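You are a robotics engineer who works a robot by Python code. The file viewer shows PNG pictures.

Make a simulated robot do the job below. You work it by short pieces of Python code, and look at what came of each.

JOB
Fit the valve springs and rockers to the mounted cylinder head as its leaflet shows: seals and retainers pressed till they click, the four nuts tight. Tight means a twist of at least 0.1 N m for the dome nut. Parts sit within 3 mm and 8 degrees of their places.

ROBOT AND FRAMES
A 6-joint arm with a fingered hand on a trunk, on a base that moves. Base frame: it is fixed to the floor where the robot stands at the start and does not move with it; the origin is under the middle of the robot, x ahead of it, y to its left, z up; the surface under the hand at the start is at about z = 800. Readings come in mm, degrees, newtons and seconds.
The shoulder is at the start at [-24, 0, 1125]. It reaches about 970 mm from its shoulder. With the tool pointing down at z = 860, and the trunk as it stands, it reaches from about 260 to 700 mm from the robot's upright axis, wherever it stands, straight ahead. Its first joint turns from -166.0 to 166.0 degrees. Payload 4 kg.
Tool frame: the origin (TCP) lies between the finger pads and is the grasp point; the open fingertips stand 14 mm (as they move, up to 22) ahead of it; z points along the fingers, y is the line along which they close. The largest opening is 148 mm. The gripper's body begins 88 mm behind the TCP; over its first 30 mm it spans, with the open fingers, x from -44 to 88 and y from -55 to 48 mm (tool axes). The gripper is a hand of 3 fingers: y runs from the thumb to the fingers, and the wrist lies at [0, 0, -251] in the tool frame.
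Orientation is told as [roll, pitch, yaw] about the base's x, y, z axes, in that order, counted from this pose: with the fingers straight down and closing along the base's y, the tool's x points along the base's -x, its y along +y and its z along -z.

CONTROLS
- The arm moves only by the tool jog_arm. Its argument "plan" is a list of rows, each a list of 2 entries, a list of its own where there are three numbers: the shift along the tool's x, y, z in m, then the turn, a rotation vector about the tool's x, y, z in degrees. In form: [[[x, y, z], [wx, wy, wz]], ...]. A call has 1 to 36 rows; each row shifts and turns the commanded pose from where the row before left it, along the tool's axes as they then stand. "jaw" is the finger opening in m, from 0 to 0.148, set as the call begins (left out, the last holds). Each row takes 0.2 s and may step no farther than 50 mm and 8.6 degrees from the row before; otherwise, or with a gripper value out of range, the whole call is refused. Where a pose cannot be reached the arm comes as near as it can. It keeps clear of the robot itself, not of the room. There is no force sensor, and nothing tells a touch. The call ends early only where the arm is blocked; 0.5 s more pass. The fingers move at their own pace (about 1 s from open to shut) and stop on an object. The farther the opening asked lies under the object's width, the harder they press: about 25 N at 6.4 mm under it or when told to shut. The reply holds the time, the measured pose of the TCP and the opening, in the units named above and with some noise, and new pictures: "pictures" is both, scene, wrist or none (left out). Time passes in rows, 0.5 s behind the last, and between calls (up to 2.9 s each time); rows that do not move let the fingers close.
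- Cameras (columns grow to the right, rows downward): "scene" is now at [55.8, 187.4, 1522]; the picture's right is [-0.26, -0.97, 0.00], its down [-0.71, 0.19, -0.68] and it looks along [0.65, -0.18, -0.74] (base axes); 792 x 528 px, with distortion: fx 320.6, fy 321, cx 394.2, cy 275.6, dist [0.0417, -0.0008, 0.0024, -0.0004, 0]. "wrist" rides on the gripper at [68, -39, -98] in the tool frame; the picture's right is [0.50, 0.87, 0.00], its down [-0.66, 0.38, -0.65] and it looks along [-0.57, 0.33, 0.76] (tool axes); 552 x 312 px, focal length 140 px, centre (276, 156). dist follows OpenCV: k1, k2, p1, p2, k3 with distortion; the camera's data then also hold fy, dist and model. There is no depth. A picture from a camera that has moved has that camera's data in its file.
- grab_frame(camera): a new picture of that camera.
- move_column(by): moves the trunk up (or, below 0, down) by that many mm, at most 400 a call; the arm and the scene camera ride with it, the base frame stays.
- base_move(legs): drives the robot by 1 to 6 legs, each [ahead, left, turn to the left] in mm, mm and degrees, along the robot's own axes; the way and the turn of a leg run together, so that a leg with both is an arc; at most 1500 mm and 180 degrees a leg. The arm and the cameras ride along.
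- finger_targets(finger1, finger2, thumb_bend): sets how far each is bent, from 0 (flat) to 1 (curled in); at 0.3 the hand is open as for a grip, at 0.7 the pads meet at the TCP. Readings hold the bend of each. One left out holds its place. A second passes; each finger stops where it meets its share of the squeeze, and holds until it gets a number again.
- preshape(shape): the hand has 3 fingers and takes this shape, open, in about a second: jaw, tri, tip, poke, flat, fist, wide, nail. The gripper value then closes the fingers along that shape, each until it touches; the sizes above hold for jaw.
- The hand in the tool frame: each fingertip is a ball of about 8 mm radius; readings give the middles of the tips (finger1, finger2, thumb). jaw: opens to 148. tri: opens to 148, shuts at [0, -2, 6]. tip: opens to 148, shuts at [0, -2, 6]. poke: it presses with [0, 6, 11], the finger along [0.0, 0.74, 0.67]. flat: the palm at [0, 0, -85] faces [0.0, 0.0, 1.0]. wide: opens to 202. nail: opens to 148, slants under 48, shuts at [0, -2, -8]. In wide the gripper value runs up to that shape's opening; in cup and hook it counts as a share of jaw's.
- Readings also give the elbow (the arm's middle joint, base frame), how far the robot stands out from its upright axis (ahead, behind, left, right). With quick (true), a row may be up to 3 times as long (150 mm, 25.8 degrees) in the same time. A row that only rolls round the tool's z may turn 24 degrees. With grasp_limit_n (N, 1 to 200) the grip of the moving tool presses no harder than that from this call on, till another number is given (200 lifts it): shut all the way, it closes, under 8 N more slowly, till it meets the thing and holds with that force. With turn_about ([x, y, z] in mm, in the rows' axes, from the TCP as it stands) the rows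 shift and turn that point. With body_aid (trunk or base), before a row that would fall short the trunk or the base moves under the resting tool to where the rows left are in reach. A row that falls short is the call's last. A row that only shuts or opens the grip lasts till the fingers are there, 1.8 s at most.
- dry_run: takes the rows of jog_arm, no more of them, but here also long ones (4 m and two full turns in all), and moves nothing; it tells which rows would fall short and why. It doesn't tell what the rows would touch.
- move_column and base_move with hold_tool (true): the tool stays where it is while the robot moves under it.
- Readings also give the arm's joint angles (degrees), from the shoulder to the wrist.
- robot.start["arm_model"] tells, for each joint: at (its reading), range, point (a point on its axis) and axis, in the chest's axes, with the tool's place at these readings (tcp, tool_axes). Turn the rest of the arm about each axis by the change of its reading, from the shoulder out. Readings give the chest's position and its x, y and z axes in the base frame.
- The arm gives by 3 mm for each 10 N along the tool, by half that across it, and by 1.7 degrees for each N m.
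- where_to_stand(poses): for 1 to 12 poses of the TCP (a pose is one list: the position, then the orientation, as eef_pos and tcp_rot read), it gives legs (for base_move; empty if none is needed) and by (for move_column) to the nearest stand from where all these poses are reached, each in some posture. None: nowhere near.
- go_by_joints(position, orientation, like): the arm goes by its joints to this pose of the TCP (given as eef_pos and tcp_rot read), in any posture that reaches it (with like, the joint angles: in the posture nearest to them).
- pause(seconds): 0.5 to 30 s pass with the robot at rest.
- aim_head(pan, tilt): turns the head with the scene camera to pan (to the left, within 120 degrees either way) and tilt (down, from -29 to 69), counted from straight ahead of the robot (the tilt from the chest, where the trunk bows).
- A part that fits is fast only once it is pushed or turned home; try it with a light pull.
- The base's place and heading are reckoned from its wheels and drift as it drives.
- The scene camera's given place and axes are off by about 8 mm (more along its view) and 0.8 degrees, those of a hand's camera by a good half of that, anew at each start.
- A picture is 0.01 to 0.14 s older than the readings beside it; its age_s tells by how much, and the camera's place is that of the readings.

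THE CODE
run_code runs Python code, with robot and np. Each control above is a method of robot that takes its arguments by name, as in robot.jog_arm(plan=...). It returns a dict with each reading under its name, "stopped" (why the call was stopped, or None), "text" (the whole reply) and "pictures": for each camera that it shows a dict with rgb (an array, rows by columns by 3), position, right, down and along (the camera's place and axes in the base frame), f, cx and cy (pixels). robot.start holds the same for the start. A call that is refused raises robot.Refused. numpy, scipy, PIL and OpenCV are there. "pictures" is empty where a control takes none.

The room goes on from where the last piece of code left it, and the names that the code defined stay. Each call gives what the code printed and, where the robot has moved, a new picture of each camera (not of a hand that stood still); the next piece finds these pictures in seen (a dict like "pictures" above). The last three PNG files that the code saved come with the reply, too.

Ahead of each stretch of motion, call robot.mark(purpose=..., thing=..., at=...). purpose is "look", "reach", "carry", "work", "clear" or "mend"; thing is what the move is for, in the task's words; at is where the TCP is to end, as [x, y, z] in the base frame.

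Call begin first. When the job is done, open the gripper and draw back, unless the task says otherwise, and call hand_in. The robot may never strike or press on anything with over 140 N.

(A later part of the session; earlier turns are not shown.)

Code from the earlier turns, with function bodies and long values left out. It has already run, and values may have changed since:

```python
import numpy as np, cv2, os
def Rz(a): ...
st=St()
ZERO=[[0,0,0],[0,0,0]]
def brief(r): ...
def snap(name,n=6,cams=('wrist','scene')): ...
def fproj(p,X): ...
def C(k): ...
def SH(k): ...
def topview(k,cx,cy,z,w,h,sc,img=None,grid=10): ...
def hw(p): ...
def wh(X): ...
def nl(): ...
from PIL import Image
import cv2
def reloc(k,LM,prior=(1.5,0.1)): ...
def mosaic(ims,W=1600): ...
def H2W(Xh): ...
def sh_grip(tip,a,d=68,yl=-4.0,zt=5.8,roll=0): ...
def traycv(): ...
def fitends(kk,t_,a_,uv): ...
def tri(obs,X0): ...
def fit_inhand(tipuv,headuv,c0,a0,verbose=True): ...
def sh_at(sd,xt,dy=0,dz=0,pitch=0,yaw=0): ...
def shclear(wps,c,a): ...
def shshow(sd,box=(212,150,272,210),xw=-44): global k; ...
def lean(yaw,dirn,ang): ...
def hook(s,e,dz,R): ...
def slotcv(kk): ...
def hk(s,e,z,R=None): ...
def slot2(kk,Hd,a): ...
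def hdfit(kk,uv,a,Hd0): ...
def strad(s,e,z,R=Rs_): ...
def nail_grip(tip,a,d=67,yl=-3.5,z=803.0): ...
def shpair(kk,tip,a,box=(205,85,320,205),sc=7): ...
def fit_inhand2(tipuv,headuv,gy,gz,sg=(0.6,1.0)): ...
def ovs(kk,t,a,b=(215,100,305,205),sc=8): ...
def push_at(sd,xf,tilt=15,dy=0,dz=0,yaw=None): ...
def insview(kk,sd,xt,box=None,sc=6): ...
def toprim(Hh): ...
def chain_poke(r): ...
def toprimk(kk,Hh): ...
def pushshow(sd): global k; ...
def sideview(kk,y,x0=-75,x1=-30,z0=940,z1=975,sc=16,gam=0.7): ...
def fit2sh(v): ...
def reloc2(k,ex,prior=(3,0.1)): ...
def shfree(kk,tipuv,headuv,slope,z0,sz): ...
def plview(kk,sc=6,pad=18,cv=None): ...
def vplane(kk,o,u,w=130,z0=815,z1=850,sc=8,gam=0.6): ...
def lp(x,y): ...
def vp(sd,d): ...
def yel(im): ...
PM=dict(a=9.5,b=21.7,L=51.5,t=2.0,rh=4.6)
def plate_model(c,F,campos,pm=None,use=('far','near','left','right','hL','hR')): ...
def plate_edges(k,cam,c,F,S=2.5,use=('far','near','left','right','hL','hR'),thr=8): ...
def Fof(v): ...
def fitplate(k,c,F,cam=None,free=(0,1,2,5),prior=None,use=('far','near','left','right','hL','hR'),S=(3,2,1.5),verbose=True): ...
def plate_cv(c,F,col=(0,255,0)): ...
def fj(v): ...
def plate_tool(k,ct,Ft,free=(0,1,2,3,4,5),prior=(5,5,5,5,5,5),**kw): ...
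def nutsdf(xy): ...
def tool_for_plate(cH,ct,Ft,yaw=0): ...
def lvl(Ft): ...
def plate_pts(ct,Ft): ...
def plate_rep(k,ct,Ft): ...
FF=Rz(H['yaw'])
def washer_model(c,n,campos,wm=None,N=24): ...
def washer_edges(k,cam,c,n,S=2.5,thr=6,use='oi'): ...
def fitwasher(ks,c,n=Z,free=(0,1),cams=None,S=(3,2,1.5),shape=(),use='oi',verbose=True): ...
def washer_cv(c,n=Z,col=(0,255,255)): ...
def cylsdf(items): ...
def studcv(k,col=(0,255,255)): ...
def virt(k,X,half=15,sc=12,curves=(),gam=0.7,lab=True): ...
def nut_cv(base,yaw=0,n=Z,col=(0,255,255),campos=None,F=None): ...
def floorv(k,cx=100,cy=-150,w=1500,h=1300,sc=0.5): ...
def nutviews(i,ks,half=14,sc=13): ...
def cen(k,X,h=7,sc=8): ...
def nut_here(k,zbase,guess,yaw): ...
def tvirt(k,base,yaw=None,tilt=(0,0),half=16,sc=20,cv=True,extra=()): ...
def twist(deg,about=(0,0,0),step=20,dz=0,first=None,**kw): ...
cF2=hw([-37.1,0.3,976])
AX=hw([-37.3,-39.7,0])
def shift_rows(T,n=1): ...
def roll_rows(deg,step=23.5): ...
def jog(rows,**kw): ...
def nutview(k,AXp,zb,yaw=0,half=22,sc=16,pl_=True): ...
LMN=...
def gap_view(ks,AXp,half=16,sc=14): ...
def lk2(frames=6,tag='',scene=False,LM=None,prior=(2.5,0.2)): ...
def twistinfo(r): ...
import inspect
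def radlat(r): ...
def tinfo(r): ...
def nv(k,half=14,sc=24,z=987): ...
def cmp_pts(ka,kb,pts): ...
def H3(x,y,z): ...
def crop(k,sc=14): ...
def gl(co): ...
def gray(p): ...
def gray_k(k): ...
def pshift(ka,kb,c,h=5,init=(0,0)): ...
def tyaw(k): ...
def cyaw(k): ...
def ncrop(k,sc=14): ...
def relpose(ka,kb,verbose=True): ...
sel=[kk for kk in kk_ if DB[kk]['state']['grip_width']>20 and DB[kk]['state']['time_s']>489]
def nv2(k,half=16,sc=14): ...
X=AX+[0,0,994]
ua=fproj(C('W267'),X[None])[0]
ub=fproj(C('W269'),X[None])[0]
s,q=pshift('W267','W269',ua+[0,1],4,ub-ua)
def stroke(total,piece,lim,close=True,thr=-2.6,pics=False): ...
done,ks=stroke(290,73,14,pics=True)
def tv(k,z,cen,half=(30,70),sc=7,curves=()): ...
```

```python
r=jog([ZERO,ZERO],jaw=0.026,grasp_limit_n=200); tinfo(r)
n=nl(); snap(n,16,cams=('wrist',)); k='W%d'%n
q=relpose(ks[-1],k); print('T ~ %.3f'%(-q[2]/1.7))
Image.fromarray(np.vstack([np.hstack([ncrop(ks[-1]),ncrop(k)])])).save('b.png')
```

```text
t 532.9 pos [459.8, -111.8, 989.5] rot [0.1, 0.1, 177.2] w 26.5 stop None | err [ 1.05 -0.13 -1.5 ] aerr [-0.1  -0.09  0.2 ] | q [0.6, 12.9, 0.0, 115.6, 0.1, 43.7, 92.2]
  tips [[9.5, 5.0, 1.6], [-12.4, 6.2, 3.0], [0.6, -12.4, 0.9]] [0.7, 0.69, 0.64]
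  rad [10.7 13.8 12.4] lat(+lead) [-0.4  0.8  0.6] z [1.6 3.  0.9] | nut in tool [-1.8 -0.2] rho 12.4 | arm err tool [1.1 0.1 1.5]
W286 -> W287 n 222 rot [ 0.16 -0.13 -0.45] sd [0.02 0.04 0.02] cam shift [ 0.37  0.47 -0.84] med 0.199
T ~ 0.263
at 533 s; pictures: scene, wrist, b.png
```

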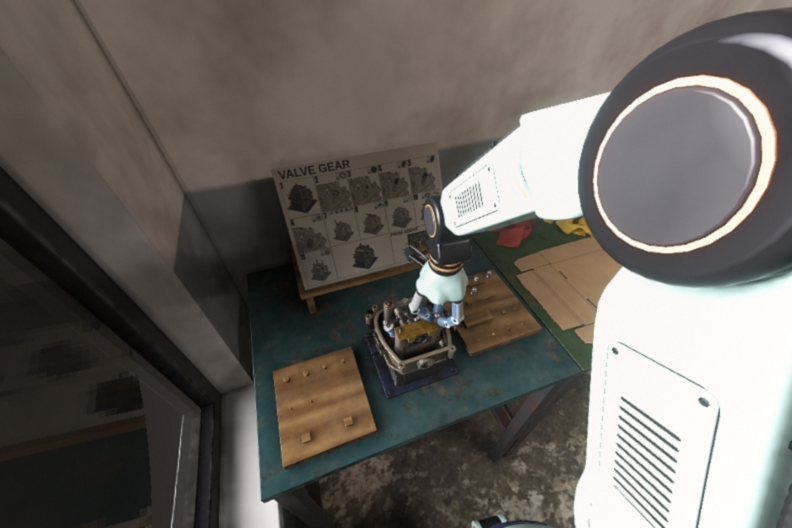

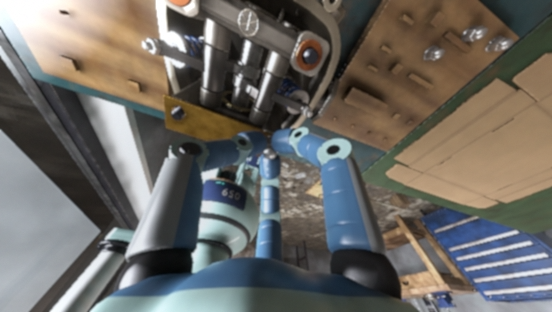

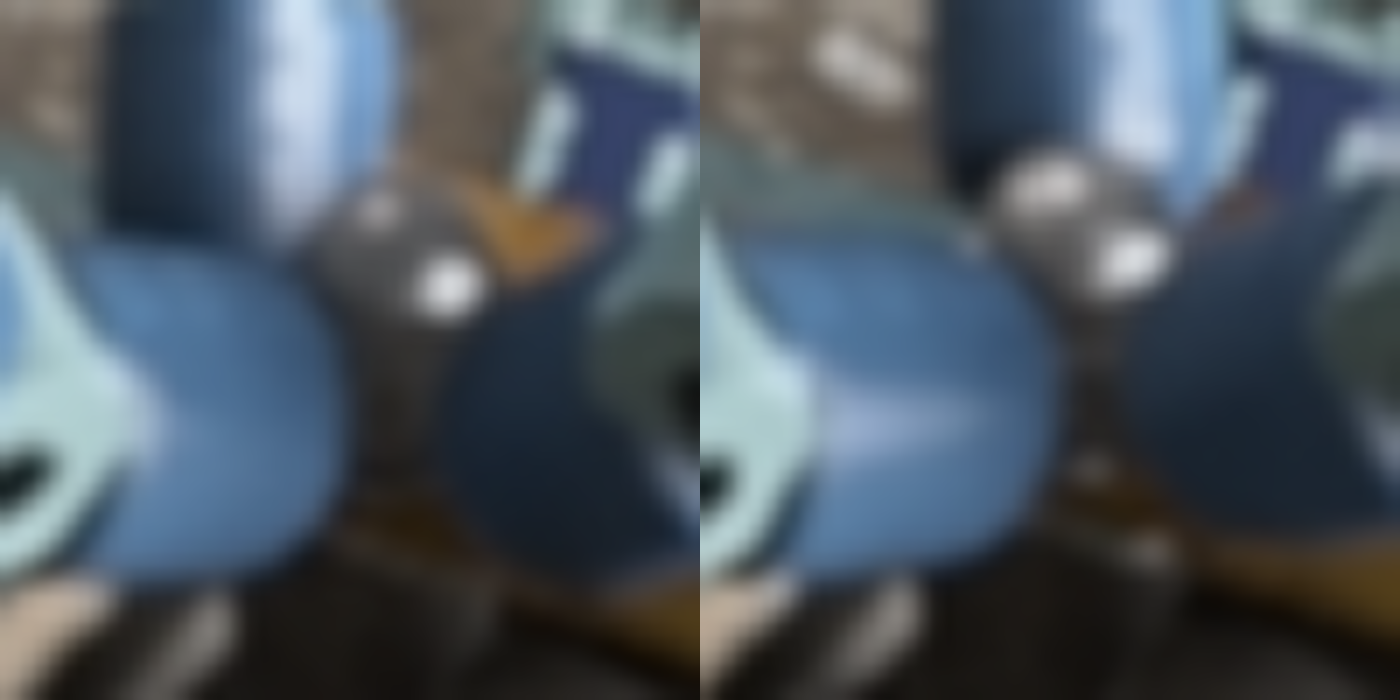

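```python
r=robot.pause(seconds=0.5); st.last=r; brief(r); tinfo(r); print(r['bend'])
n=nl(); snap(n,12,cams=('wrist',)); k2='W%d'%n
q=relpose(k,k2)
def big(k,sc=5): return cv2.resize(np.clip((C(k)['f32']/255)**0.75*255,0,255).astype(np.uint8)[95:230,150:400],None,fx=sc,fy=sc,interpolation=cv2.INTER_CUBIC)
Image.fromarray(np.vstack([big('W286'),big(k2)])).save('b.png')
```

```text
t 533.4 pos [460.1, -110.4, 993.1] rot [0.0, 0.2, 177.2] w 25.0 stop None | err [1.35 1.27 2.1 ] aerr [-0.01 -0.2   0.2 ] | q [0.5, 12.7, 0.0, 115.4, 0.2, 44.0, 92.2]
  rad [22.7 21.7 22.8] lat(+lead) [-0.9 -0.8 -0.2] z [7.1 5.1 6. ] | nut in tool [ 0.6 -0.4] rho 22.4 | arm err tool [ 1.3 -1.3 -2.1]
[0.61, 0.63, 0.63]
W287 -> W288 n 212 rot [-0.   -0.1   0.01] sd [0.01 0.03 0.02] cam shift [0.51 1.17 2.13] med 0.199
at 533 s; pictures: scene, wrist, b.png
```

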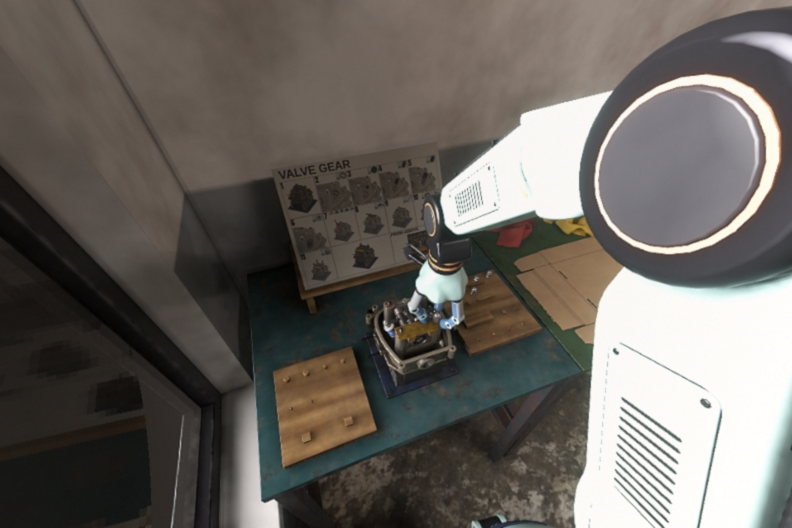

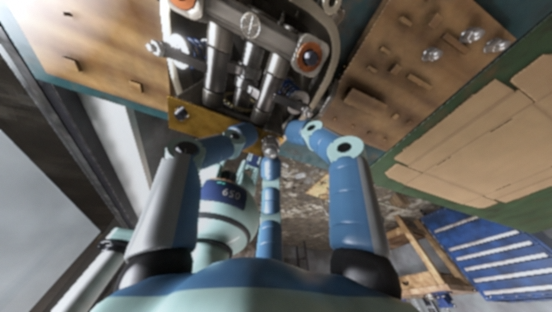

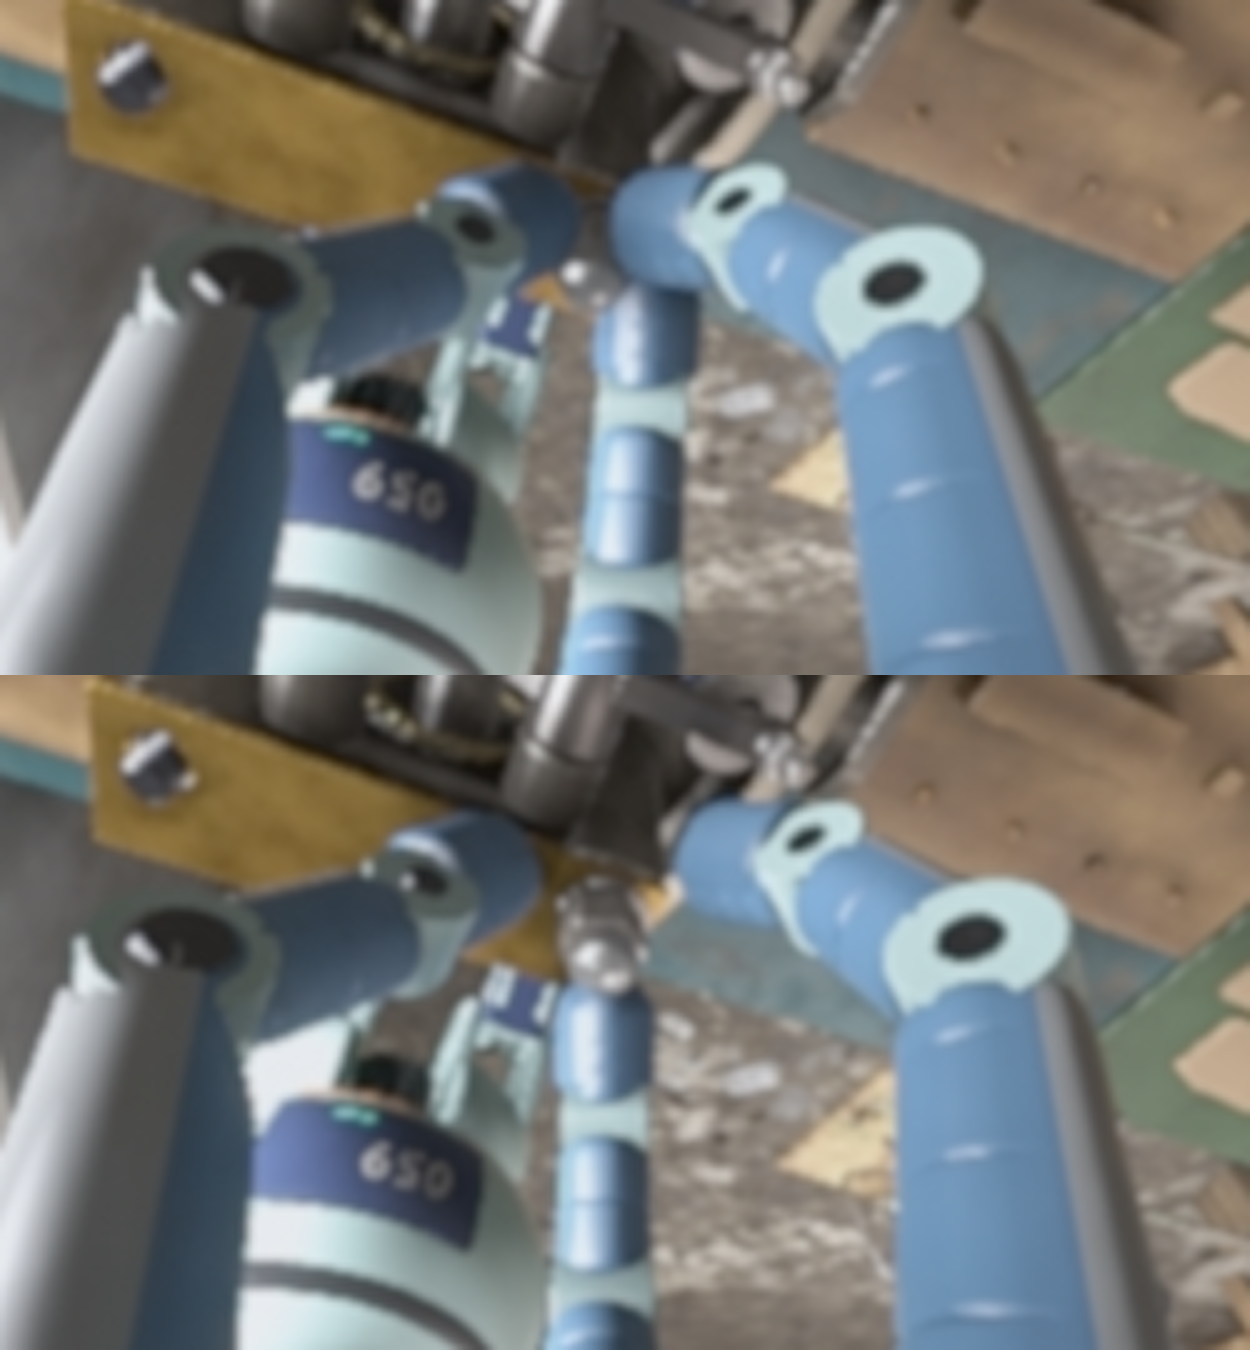

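```python
n=nl(); snap(n,30,cams=('wrist',)); k3='W%d'%n
def ecrop(k,sc=22,box=(128,166,252,290),lo=None,hi=None):
    a=SH(k)[box[0]:box[1],box[2]:box[3]][::-1,::-1].astype(np.float32); lo=np.percentile(a,2) if lo is None else lo; hi=np.percentile(a,88) if hi is None else hi
    return (np.clip((cv2.resize(a.copy(),None,fx=sc,fy=sc,interpolation=cv2.INTER_CUBIC)-lo)/(hi-lo),0,1)**0.8*255).astype(np.uint8)
try: reloc(k3,LMN,(2.5,0.2))
except Exception as e: print(e)
Image.fromarray(np.hstack([ecrop(k3,19),virt(k3,AX+[0,0,986],19,19,nut_cv(AX+[0,0,977],26,campos=C(k3)['position'])+[plate_cv(cF2+[0,0,1],FF)[0]],gam=0.55)])).save('b.png')
```

```text
no matches
no matches
  true [ 461.55 -109.6   992.51] true-cmd [2.8  2.08 1.51] raw [3.4  0.48 4.11]
at 533 s; pictures: b.png
```

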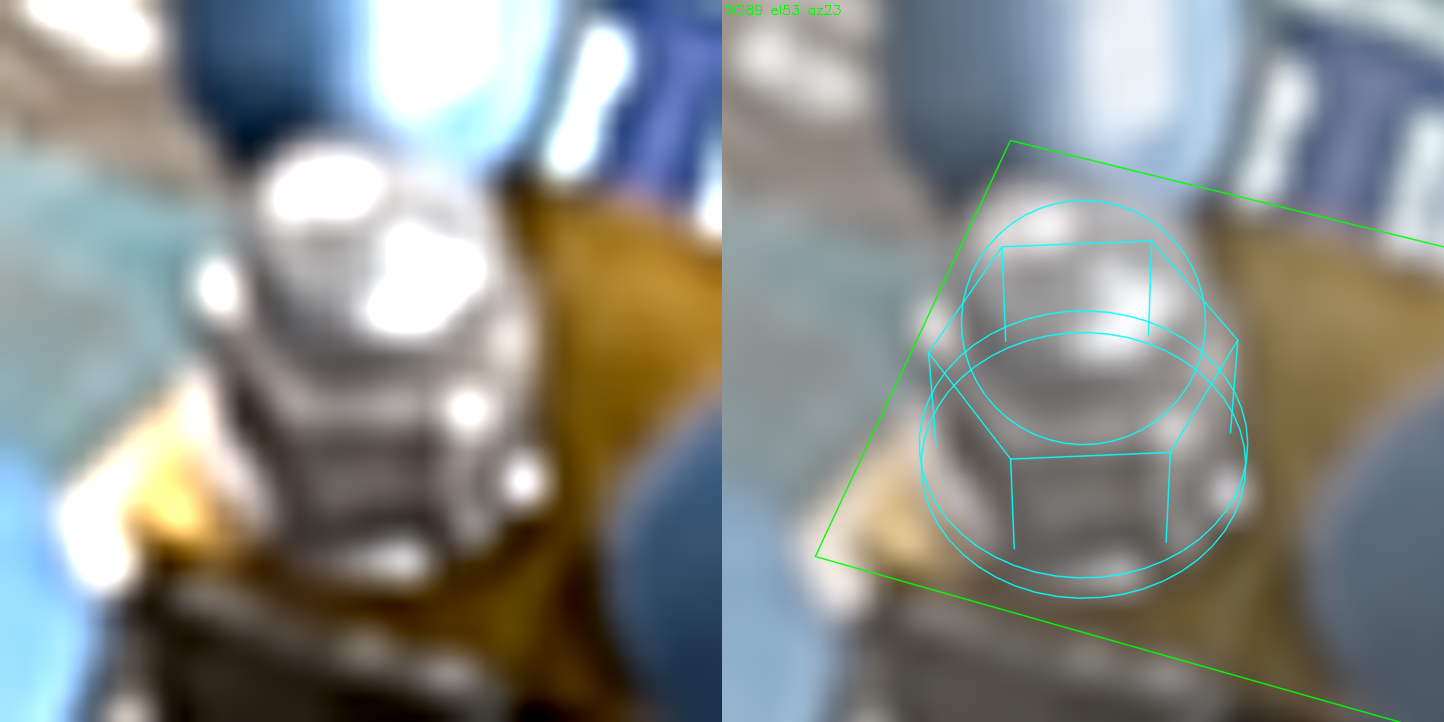

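```python
robot.mark(purpose='work',thing='dome nut 1',at=[458,-111,992.5])
r=jog(shift_rows(AX+[0.5,0,992.8])+roll_rows(-240))
def stroke(total,piece,lim,close=True,thr=-2.2,pics=False):
    done=0; first=close; out=[]
    while done<total-1e-6:
        d=min(piece,total-done)
        r=jog(([ZERO,ZERO] if first else [])+roll_rows(d),**(dict(jaw=0.0,grasp_limit_n=lim) if first else {})); first=False; done+=d; tinfo(r)
        if pics: n=nl(); snap(n,8,cams=('wrist',)); out.append('W%d'%n)
        a,b,c=radlat(r)
        if r['stopped'] or b[:2].mean()<thr or b[:2].mean()>3.5 or a.mean()<10: print('  -> stop after',done); break
    return done,out
done,ks=stroke(310,45,14,pics=True)
Image.fromarray(mosaic([ncrop(kk,8) for kk in ks],1600)).save('b.png')
```

```text
t 536.3 pos [456.6, -108.6, 991.6] rot [-0.4, -0.3, 57.2] w 27.8 stop None | err [-1.85  2.77 -1.2 ] aerr [ 0.03 -0.5   0.2 ] | q [0.6, 12.3, 0.0, 115.9, 0.3, 43.7, -148.0]
  tips [[17.1, 11.1, 6.2], [-19.5, 10.9, 6.3], [-0.3, -20.9, 5.3]] [0.63, 0.63, 0.62]
t 538.6 pos [457.7, -111.8, 992.8] rot [-0.1, -0.2, 12.3] w 11.7 stop None | err [-0.75 -0.43  0.  ] aerr [-0.06 -0.22  0.3 ] | q [0.5, 12.6, 0.0, 115.6, 0.0, 44.0, -102.5]
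  tips [[11.7, 6.0, 5.5], [-10.1, 4.9, 5.0], [-0.2, -12.8, 5.2]] [0.67, 0.69, 0.66]
  rad [13.1 11.2 12.8] lat(+lead) [-0.7  0.8 -0.2] z [5.5 5.  5.2] | nut in tool [ 1.1 -0.5] rho 12.4 | arm err tool [ 0.8 -0.3 -0. ]
t 539.5 pos [457.8, -111.9, 992.8] rot [0.0, -0.3, -33.3] w 11.6 stop None | err [-0.65 -0.53  0.  ] aerr [-0.16 -0.25 -0.3 ] | q [0.5, 12.5, 0.0, 115.7, -0.1, 43.9, -57.0]
  tips [[10.6, 5.9, 5.1], [-10.1, 4.9, 5.0], [-0.2, -12.8, 5.2]] [0.68, 0.69, 0.66]
  rad [12.1 11.2 12.8] lat(+lead) [-0.2  0.8 -0.2] z [5.1 5.  5.2] | nut in tool [ 0.5 -0.8] rho 12.1 | arm err tool [ 0.3 -0.8 -0. ]
t 540.3 pos [458.1, -111.4, 991.8] rot [0.2, -0.1, -78.3] w 11.6 stop None | err [-0.35 -0.03 -1.  ] aerr [-0.06 -0.22 -0.3 ] | q [0.6, 12.6, 0.0, 115.6, -0.1, 44.0, -12.1]
  tips [[10.6, 5.9, 5.1], [-10.1, 4.9, 5.0], [-0.2, -12.8, 5.2]] [0.68, 0.69, 0.66]
  rad [12.1 11.2 12.8] lat(+lead) [-0.2  0.8 -0.2] z [5.1 5.  5.2] | nut in tool [ 0.5 -0.8] rho 12.1 | arm err tool [ 0.  -0.3  1. ]
t 541.1 pos [458.1, -111.5, 992.4] rot [0.0, -0.1, -122.9] w 11.1 stop None | err [-0.35 -0.13 -0.4 ] aerr [-0.08  0.05  0.1 ] | q [0.6, 12.7, 0.0, 115.5, -0.1, 44.3, 32.5]
  tips [[10.7, 6.1, 6.8], [-11.1, 4.8, 5.1], [-0.2, -12.8, 5.2]] [0.68, 0.68, 0.67]
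  rad [12.3 12.  12.8] lat(+lead) [-0.1  1.4 -0.2] z [6.8 5.1 5.2] | nut in tool [ 0.1 -0.4] rho 12.4 | arm err tool [-0.3 -0.2  0.4]
t 541.9 pos [456.5, -111.0, 991.3] rot [0.1, -0.1, -168.1] w 10.6 stop None | err [-1.95  0.37 -1.5 ] aerr [-0.12  0.08 -0.1 ] | q [0.6, 12.6, 0.0, 115.5, 0.0, 44.3, 77.6]
  tips [[10.8, 5.3, 6.6], [-9.4, 6.6, 5.9], [-0.5, -11.8, 4.3]] [0.68, 0.68, 0.67]
  rad [12.  11.4 11.8] lat(+lead) [-0.8 -1.  -0.5] z [6.6 5.9 4.3] | nut in tool [ 0.3 -0.1] rho 11.8 | arm err tool [-1.8 -0.8  1.5]
t 542.7 pos [456.4, -109.9, 992.4] rot [0.1, -0.1, 147.0] w 10.3 stop None | err [-2.05  1.47 -0.4 ] aerr [-0.03  0.14  0.  ] | q [0.5, 12.6, 0.0, 115.6, 0.2, 44.3, 122.4]
  tips [[13.4, 5.5, 6.4], [-7.2, 7.9, 4.6], [-0.5, -11.8, 4.3]] [0.67, 0.68, 0.67]
  rad [14.4 10.2 11.8] lat(+lead) [-1.9 -3.2 -0.5] z [6.4 4.6 4.3] | nut in tool [2.3 0.2] rho 12.3 | arm err tool [-2.5 -0.1  0.4]
  -> stop after 270
at 543 s; pictures: scene, wrist, b.png
```

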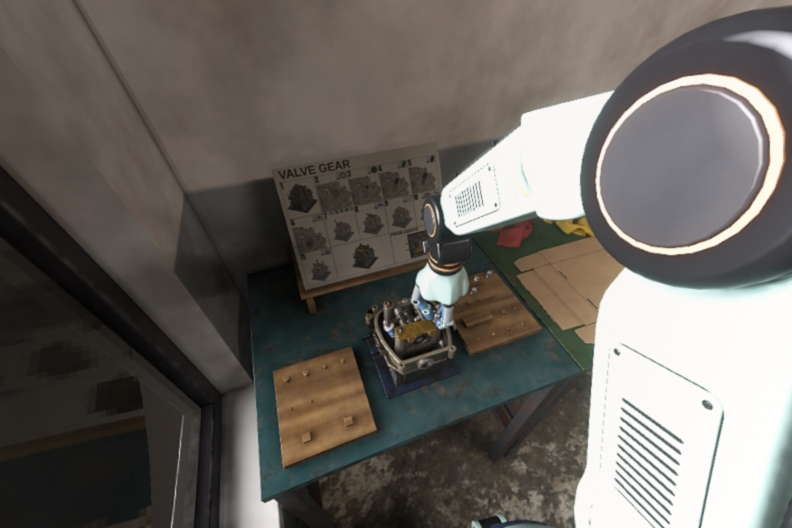

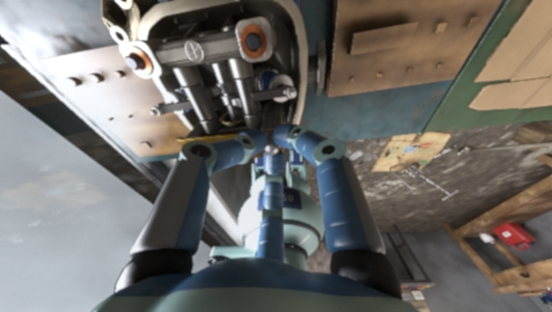

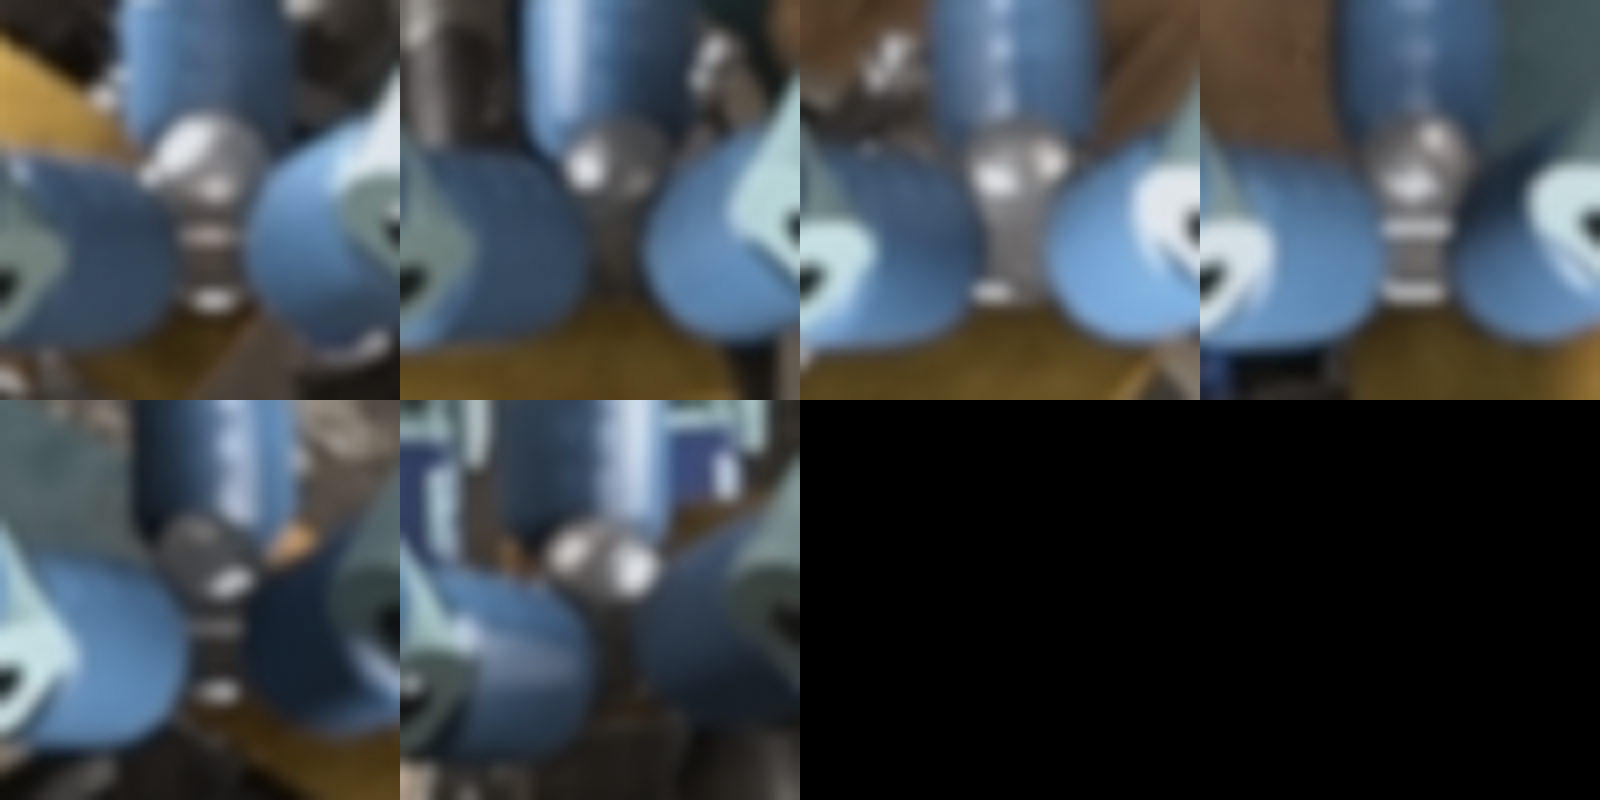

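```python
r=jog(roll_rows(20)); tinfo(r)
n=nl(); snap(n,10,cams=('wrist',)); ka='W%d'%n
Image.fromarray(np.hstack([ncrop(ks[-1]),ncrop(ka)])).save('b.png')
```

```text
t 543.4 pos [456.8, -110.2, 992.3] rot [0.0, 0.1, 127.3] w 10.5 stop None | err [-1.65  1.17 -0.5 ] aerr [-0.08 -0.06  0.3 ] | q [0.5, 12.6, 0.0, 115.7, -0.1, 44.2, 142.4]
  tips [[13.1, 3.6, 6.4], [-7.2, 7.9, 4.6], [-0.5, -11.8, 4.3]] [0.67, 0.68, 0.67]
  rad [13.1 10.2 11.8] lat(+lead) [-3.4 -3.2 -0.5] z [6.4 4.6 4.3] | nut in tool [ 1.7 -0.1] rho 12.0 | arm err tool [-1.9  0.6  0.5]
at 543 s; pictures: scene, wrist, b.png
```

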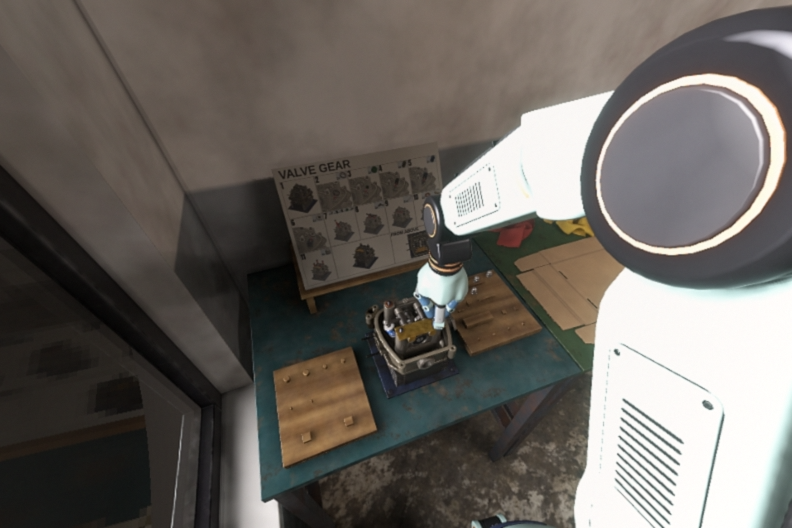

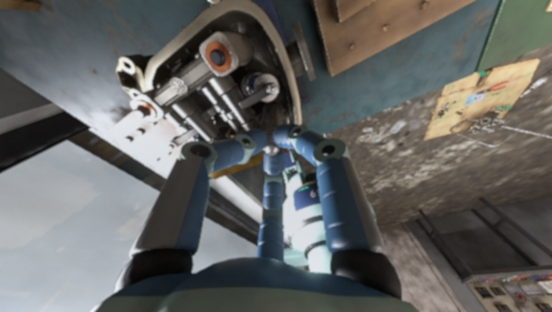

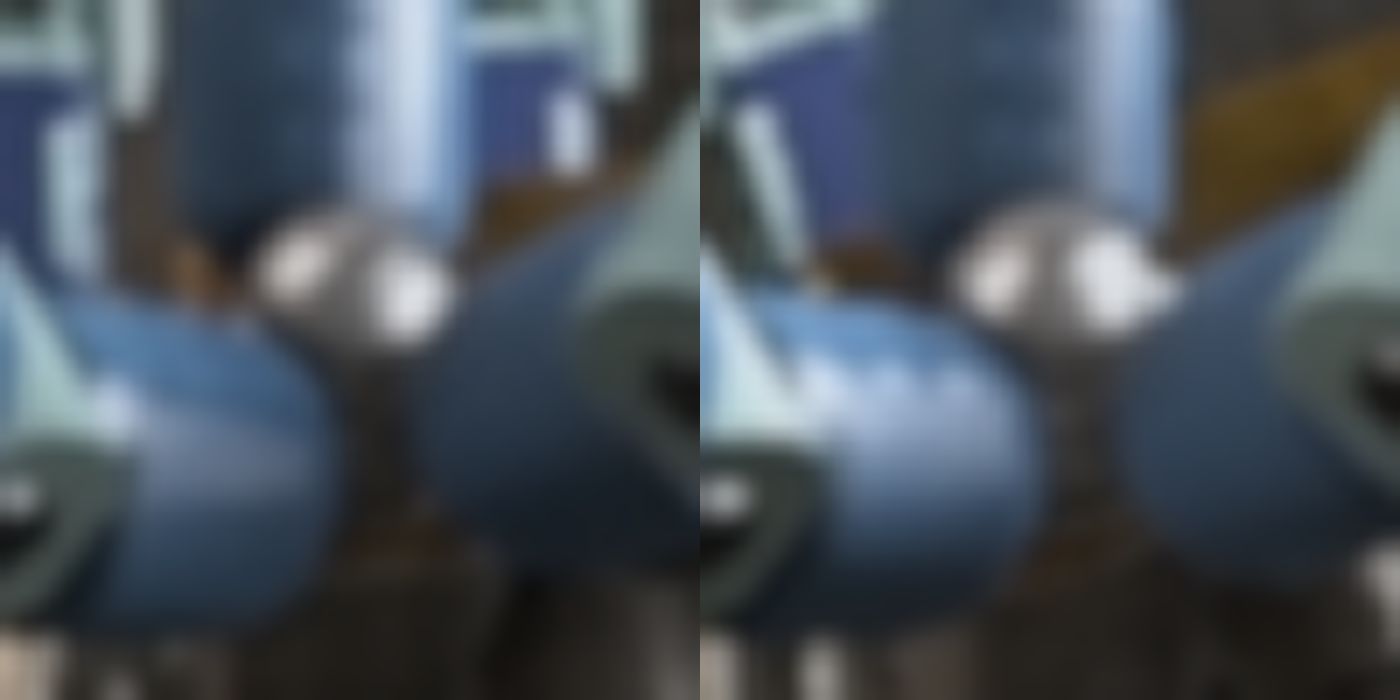

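```python
r=jog(roll_rows(21)); tinfo(r)
n=nl(); snap(n,14,cams=('wrist',)); kb='W%d'%n
Image.fromarray(np.hstack([ncrop(ka),ncrop(kb)])).save('b.png')
```

```text
t 544.1 pos [458.2, -111.7, 992.1] rot [0.1, 0.1, 106.5] w 11.1 stop None | err [-0.25 -0.33 -0.7 ] aerr [-0.12  0.07  0.5 ] | q [0.6, 12.6, 0.0, 115.5, -0.1, 44.4, 163.1]
  tips [[12.8, 3.3, 5.1], [-9.1, 9.7, 6.7], [-0.5, -11.8, 4.3]] [0.68, 0.67, 0.67]
  rad [12.7 12.7 11.8] lat(+lead) [-3.5 -3.9 -0.5] z [5.1 6.7 4.3] | nut in tool [0.2 1. ] rho 12.8 | arm err tool [0.2 0.3 0.7]
at 544 s; pictures: scene, wrist, b.png
```

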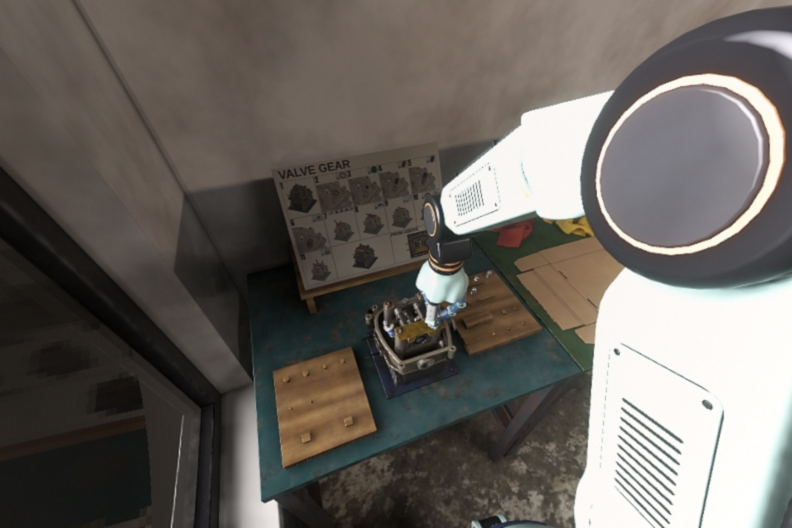

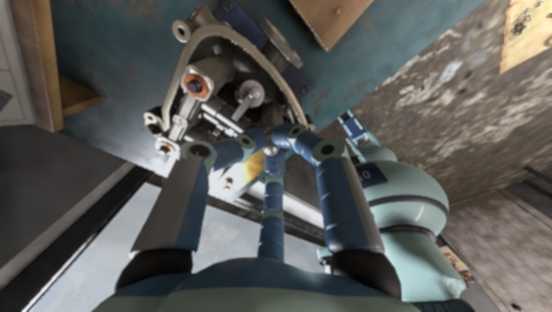

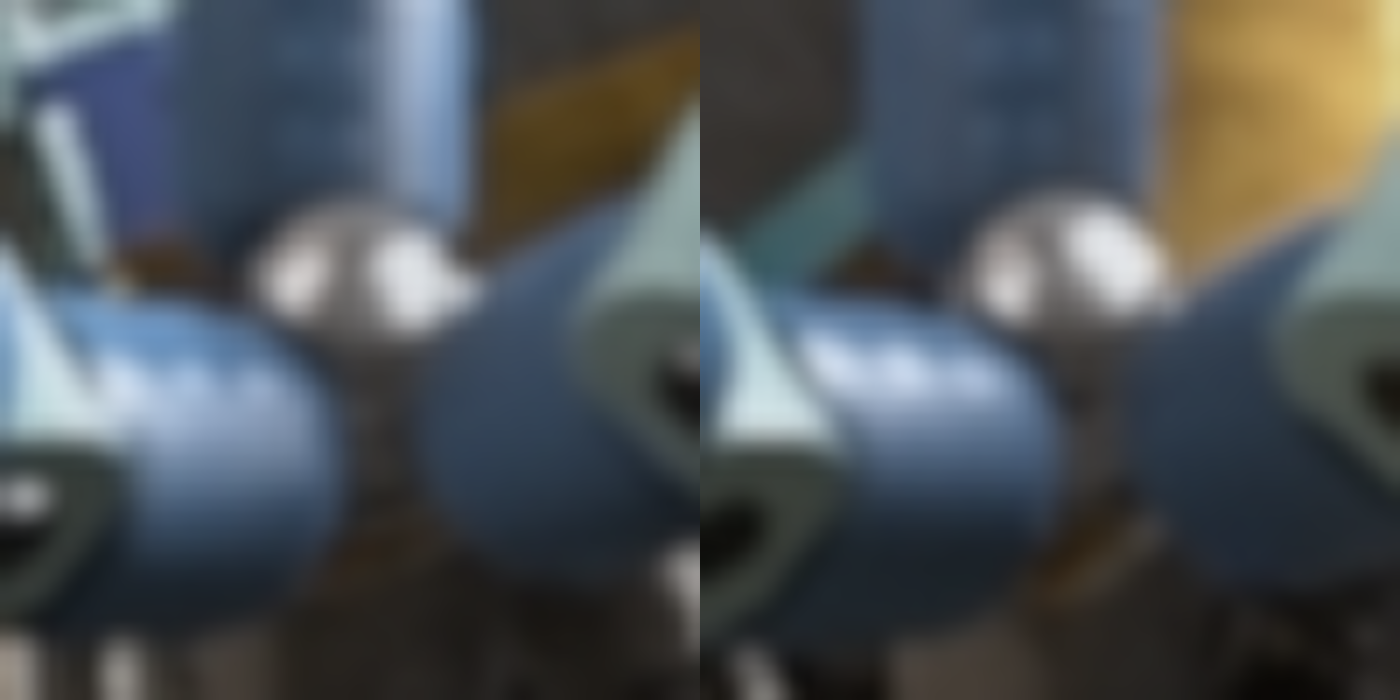

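```python
r=jog([ZERO,ZERO],jaw=0.026); tinfo(r)
n=nl(); snap(n,20,cams=('wrist',)); k='W%d'%n
q=relpose(kb,k); print('T ~ %.3f'%(-q[2]/1.7))
reloc(k,LMN,(2.5,0.2))
Image.fromarray(np.hstack([ecrop(k,19),virt(k,AX+[0,0,986],19,19,nut_cv(AX+[0,0,976.5],-44,campos=C(k)['position'])+[plate_cv(cF2+[0,0,0.5],FF)[0]],gam=0.55)])).save('b.png')
```

```text
t 545.6 pos [458.3, -111.3, 993.0] rot [0.1, 0.1, 106.5] w 24.7 stop None | err [-0.15  0.07  0.2 ] aerr [-0.12  0.07  0.5 ] | q [0.5, 12.5, 0.0, 115.4, -0.1, 44.5, 163.2]
  tips [[18.4, 11.5, 6.0], [-17.7, 11.3, 5.9], [-0.5, -21.2, 5.3]] [0.63, 0.63, 0.64]
  rad [21.7 21.  21.2] lat(+lead) [ 0.8 -0.9 -0.5] z [6.  5.9 5.3] | nut in tool [0.4 0.1] rho 21.3 | arm err tool [-0.1  0.1 -0.2]
W297 -> W298 n 227 rot [-0.01  0.02 -0.13] sd [0. 0. 0.] cam shift [-0.24  0.46  0.65] med 0.06
T ~ 0.074
  loc W298 [ 0.34 -0.51 -0.56  0.24  0.17  0.01] n {'rim': 1, 'table': 27, 'x': 1} med 0.25 sd [0.29 0.38 0.24]
  true [ 459.55 -110.89  993.65] true-cmd [1.1  0.48 0.85] raw [ 1.7  -1.12  3.45]
at 546 s; pictures: scene, wrist, b.png
```

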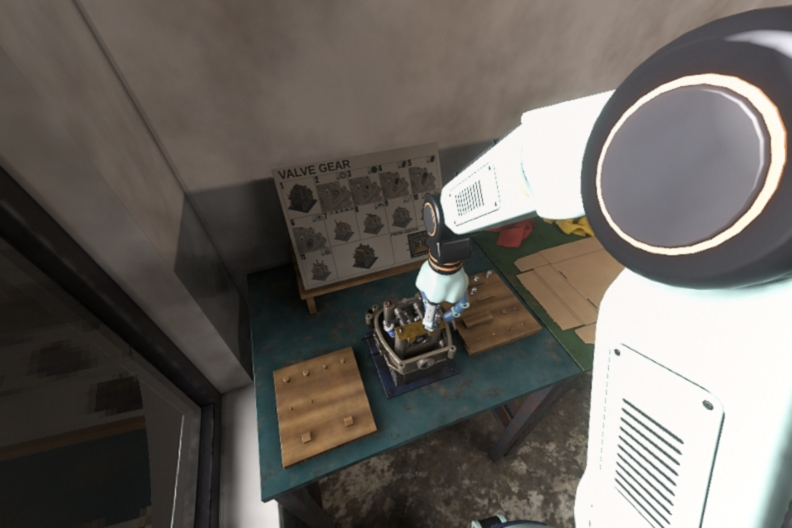

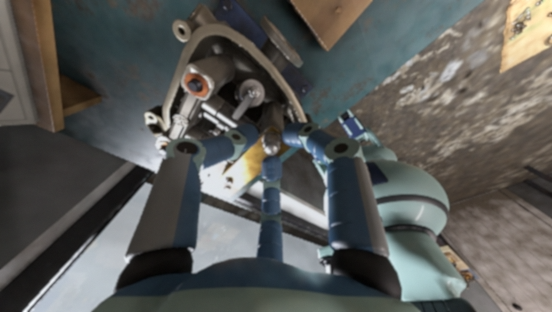

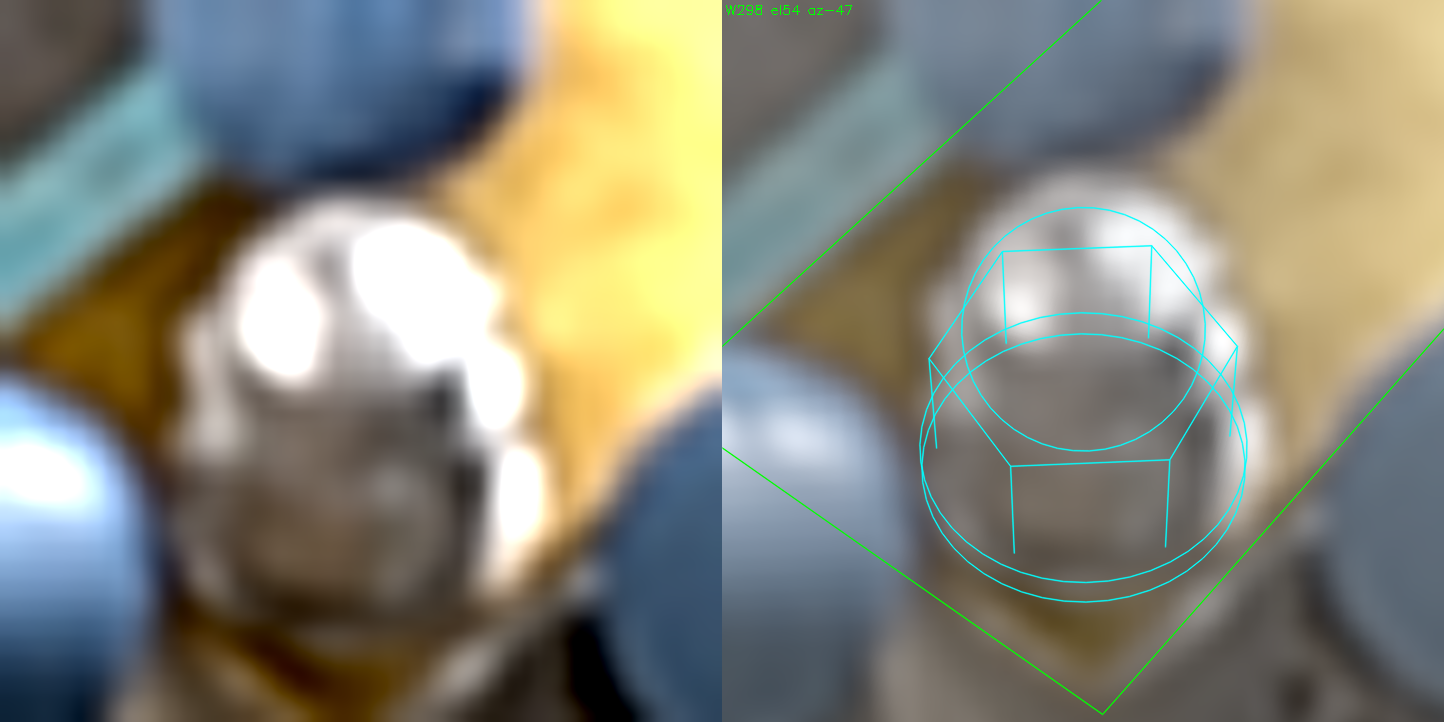

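```python
robot.mark(purpose='work',thing='dome nut 1',at=[458,-111,992.5])
r=jog(shift_rows(AX+[0.3,0,992.3])+roll_rows(-107)); tinfo(r)
k=lk2(20,LM=LMN)
Image.fromarray(np.hstack([ecrop(k,19),virt(k,AX+[0,0,986],19,19,nut_cv(AX+[0,0,976.5],3,campos=C(k)['position'])+[plate_cv(cF2+[0,0,0.5],FF)[0]],gam=0.7)])).save('b.png')
```

```text
t 547.1 pos [458.4, -110.5, 992.0] rot [0.3, 0.1, -146.7] w 24.5 stop None | err [ 0.15  0.87 -0.3 ] aerr [-0.2  -0.25  0.3 ] | q [0.4, 12.5, 0.0, 115.6, -0.2, 44.0, 56.5]
  tips [[18.4, 11.5, 6.0], [-17.7, 11.3, 5.9], [-0.5, -21.2, 5.3]] [0.63, 0.63, 0.64]
  rad [21.7 21.  21.2] lat(+lead) [ 0.8 -0.9 -0.5] z [6.  5.9 5.3] | nut in tool [0.4 0.1] rho 21.3 | arm err tool [ 0.6 -0.6  0.3]
  loc W299 [-1.1  -0.71 -0.44 -0.02  0.04 -0.02] n {'table': 1} med 0.03 sd [1.56 1.24 2.21]
  true [ 458.23 -108.8   992.95] true-cmd [-0.02  2.57  0.65] raw [0.58 0.97 3.25]
  TCP H [-36.8  -37.16 992.95]
at 547 s; pictures: scene, wrist, b.png
```

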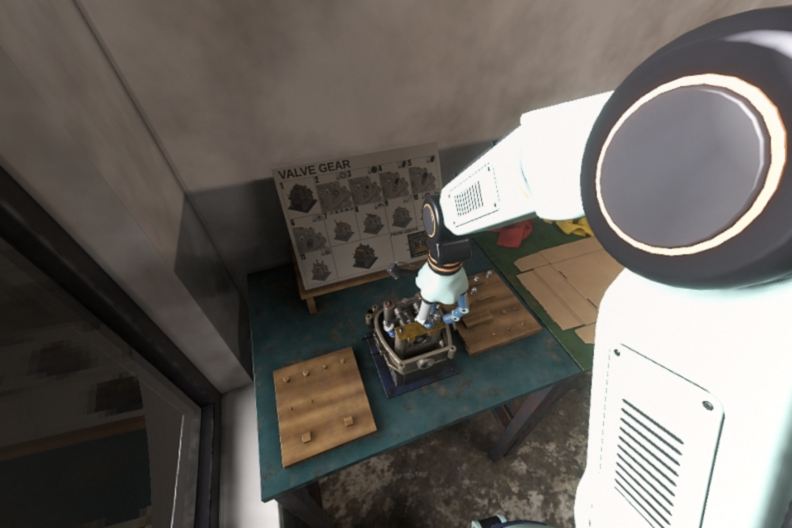

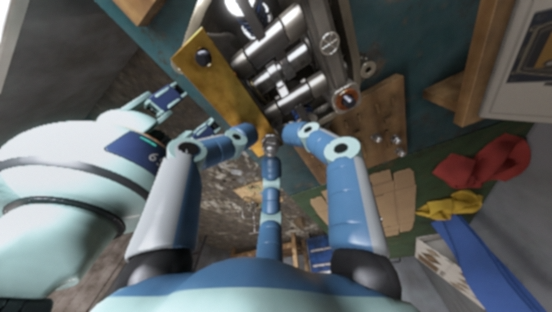

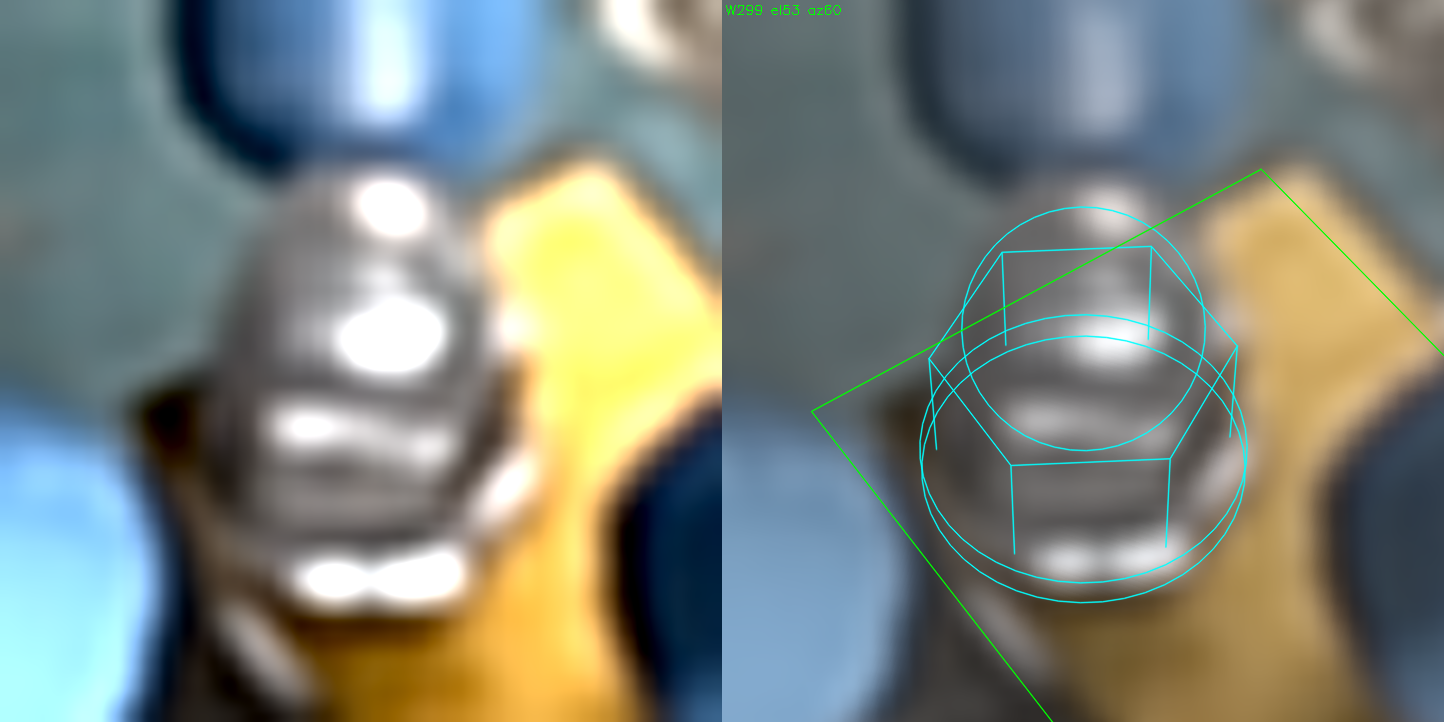

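```python
def tw(deg,dx=0,n=2):
    """roll clockwise about the nut's axis, while the commanded TCP gains dx along the tool's x"""
    rows=[]
    for i in range(n):
        off=getattr(st,'lead',0.0); R1=st.R@Rz(deg/n); new=off+dx/n
        P1=st.P-st.R@[off,0,0]+R1@[new,0,0]; d=st.R.T@(P1-st.P)
        rows.append([[float(x/1000) for x in d],[0,0,float(deg/n)]]); st.P=P1; st.R=R1; st.lead=new
    return rows
st.lead=0.0
r=jog([ZERO,ZERO],jaw=0.0,grasp_limit_n=25); tinfo(r)
n=nl(); snap(n,10,cams=('wrist',)); k0='W%d'%n; relpose(k,k0)
r=jog(tw(22,2.0)); tinfo(r)
n=nl(); snap(n,14,cams=('wrist',)); ka='W%d'%n
Image.fromarray(np.hstack([ncrop(k0),ncrop(ka)])).save('b.png')
```

```text
t 548.4 pos [459.5, -109.4, 992.4] rot [0.3, 0.1, -147.0] w 8.1 stop None | err [1.25 1.97 0.1 ] aerr [-0.2  -0.25 -0.  ] | q [0.4, 12.6, 0.0, 115.6, -0.2, 44.0, 56.9]
  tips [[9.3, 5.8, 5.0], [-11.6, 7.1, 6.1], [-0.4, -10.9, 6.1]] [0.69, 0.67, 0.68]
  rad [11.  13.6 10.9] lat(+lead) [ 0.4 -0.3 -0.4] z [5.  6.1 6.1] | nut in tool [-1.5  0.9] rho 11.9 | arm err tool [ 2.1 -1.  -0.1]
W299 -> W300 n 146 rot [0.02 0.05 0.08] sd [0.01 0.01 0.01] cam shift [-0.03  0.02 -0.68] med 0.112
t 549.4 pos [456.8, -110.5, 992.2] rot [0.2, 0.2, -169.0] w 7.7 stop None | err [-3.41  0.49 -0.1 ] aerr [-0.16 -0.23 -0.  ] | q [0.4, 12.6, 0.0, 115.7, -0.1, 43.9, 78.7]
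  tips [[10.8, 3.7, 4.9], [-8.6, 9.7, 6.0], [0.1, -10.6, 6.2]] [0.69, 0.68, 0.68]
  rad [11.2 12.3 10.6] lat(+lead) [-2.2 -4.1  0.1] z [4.9 6.  6.2] | nut in tool [-0.6  1.1] rho 11.7 | arm err tool [-3.3 -1.1  0.1]
at 549 s; pictures: scene, wrist, b.png
```

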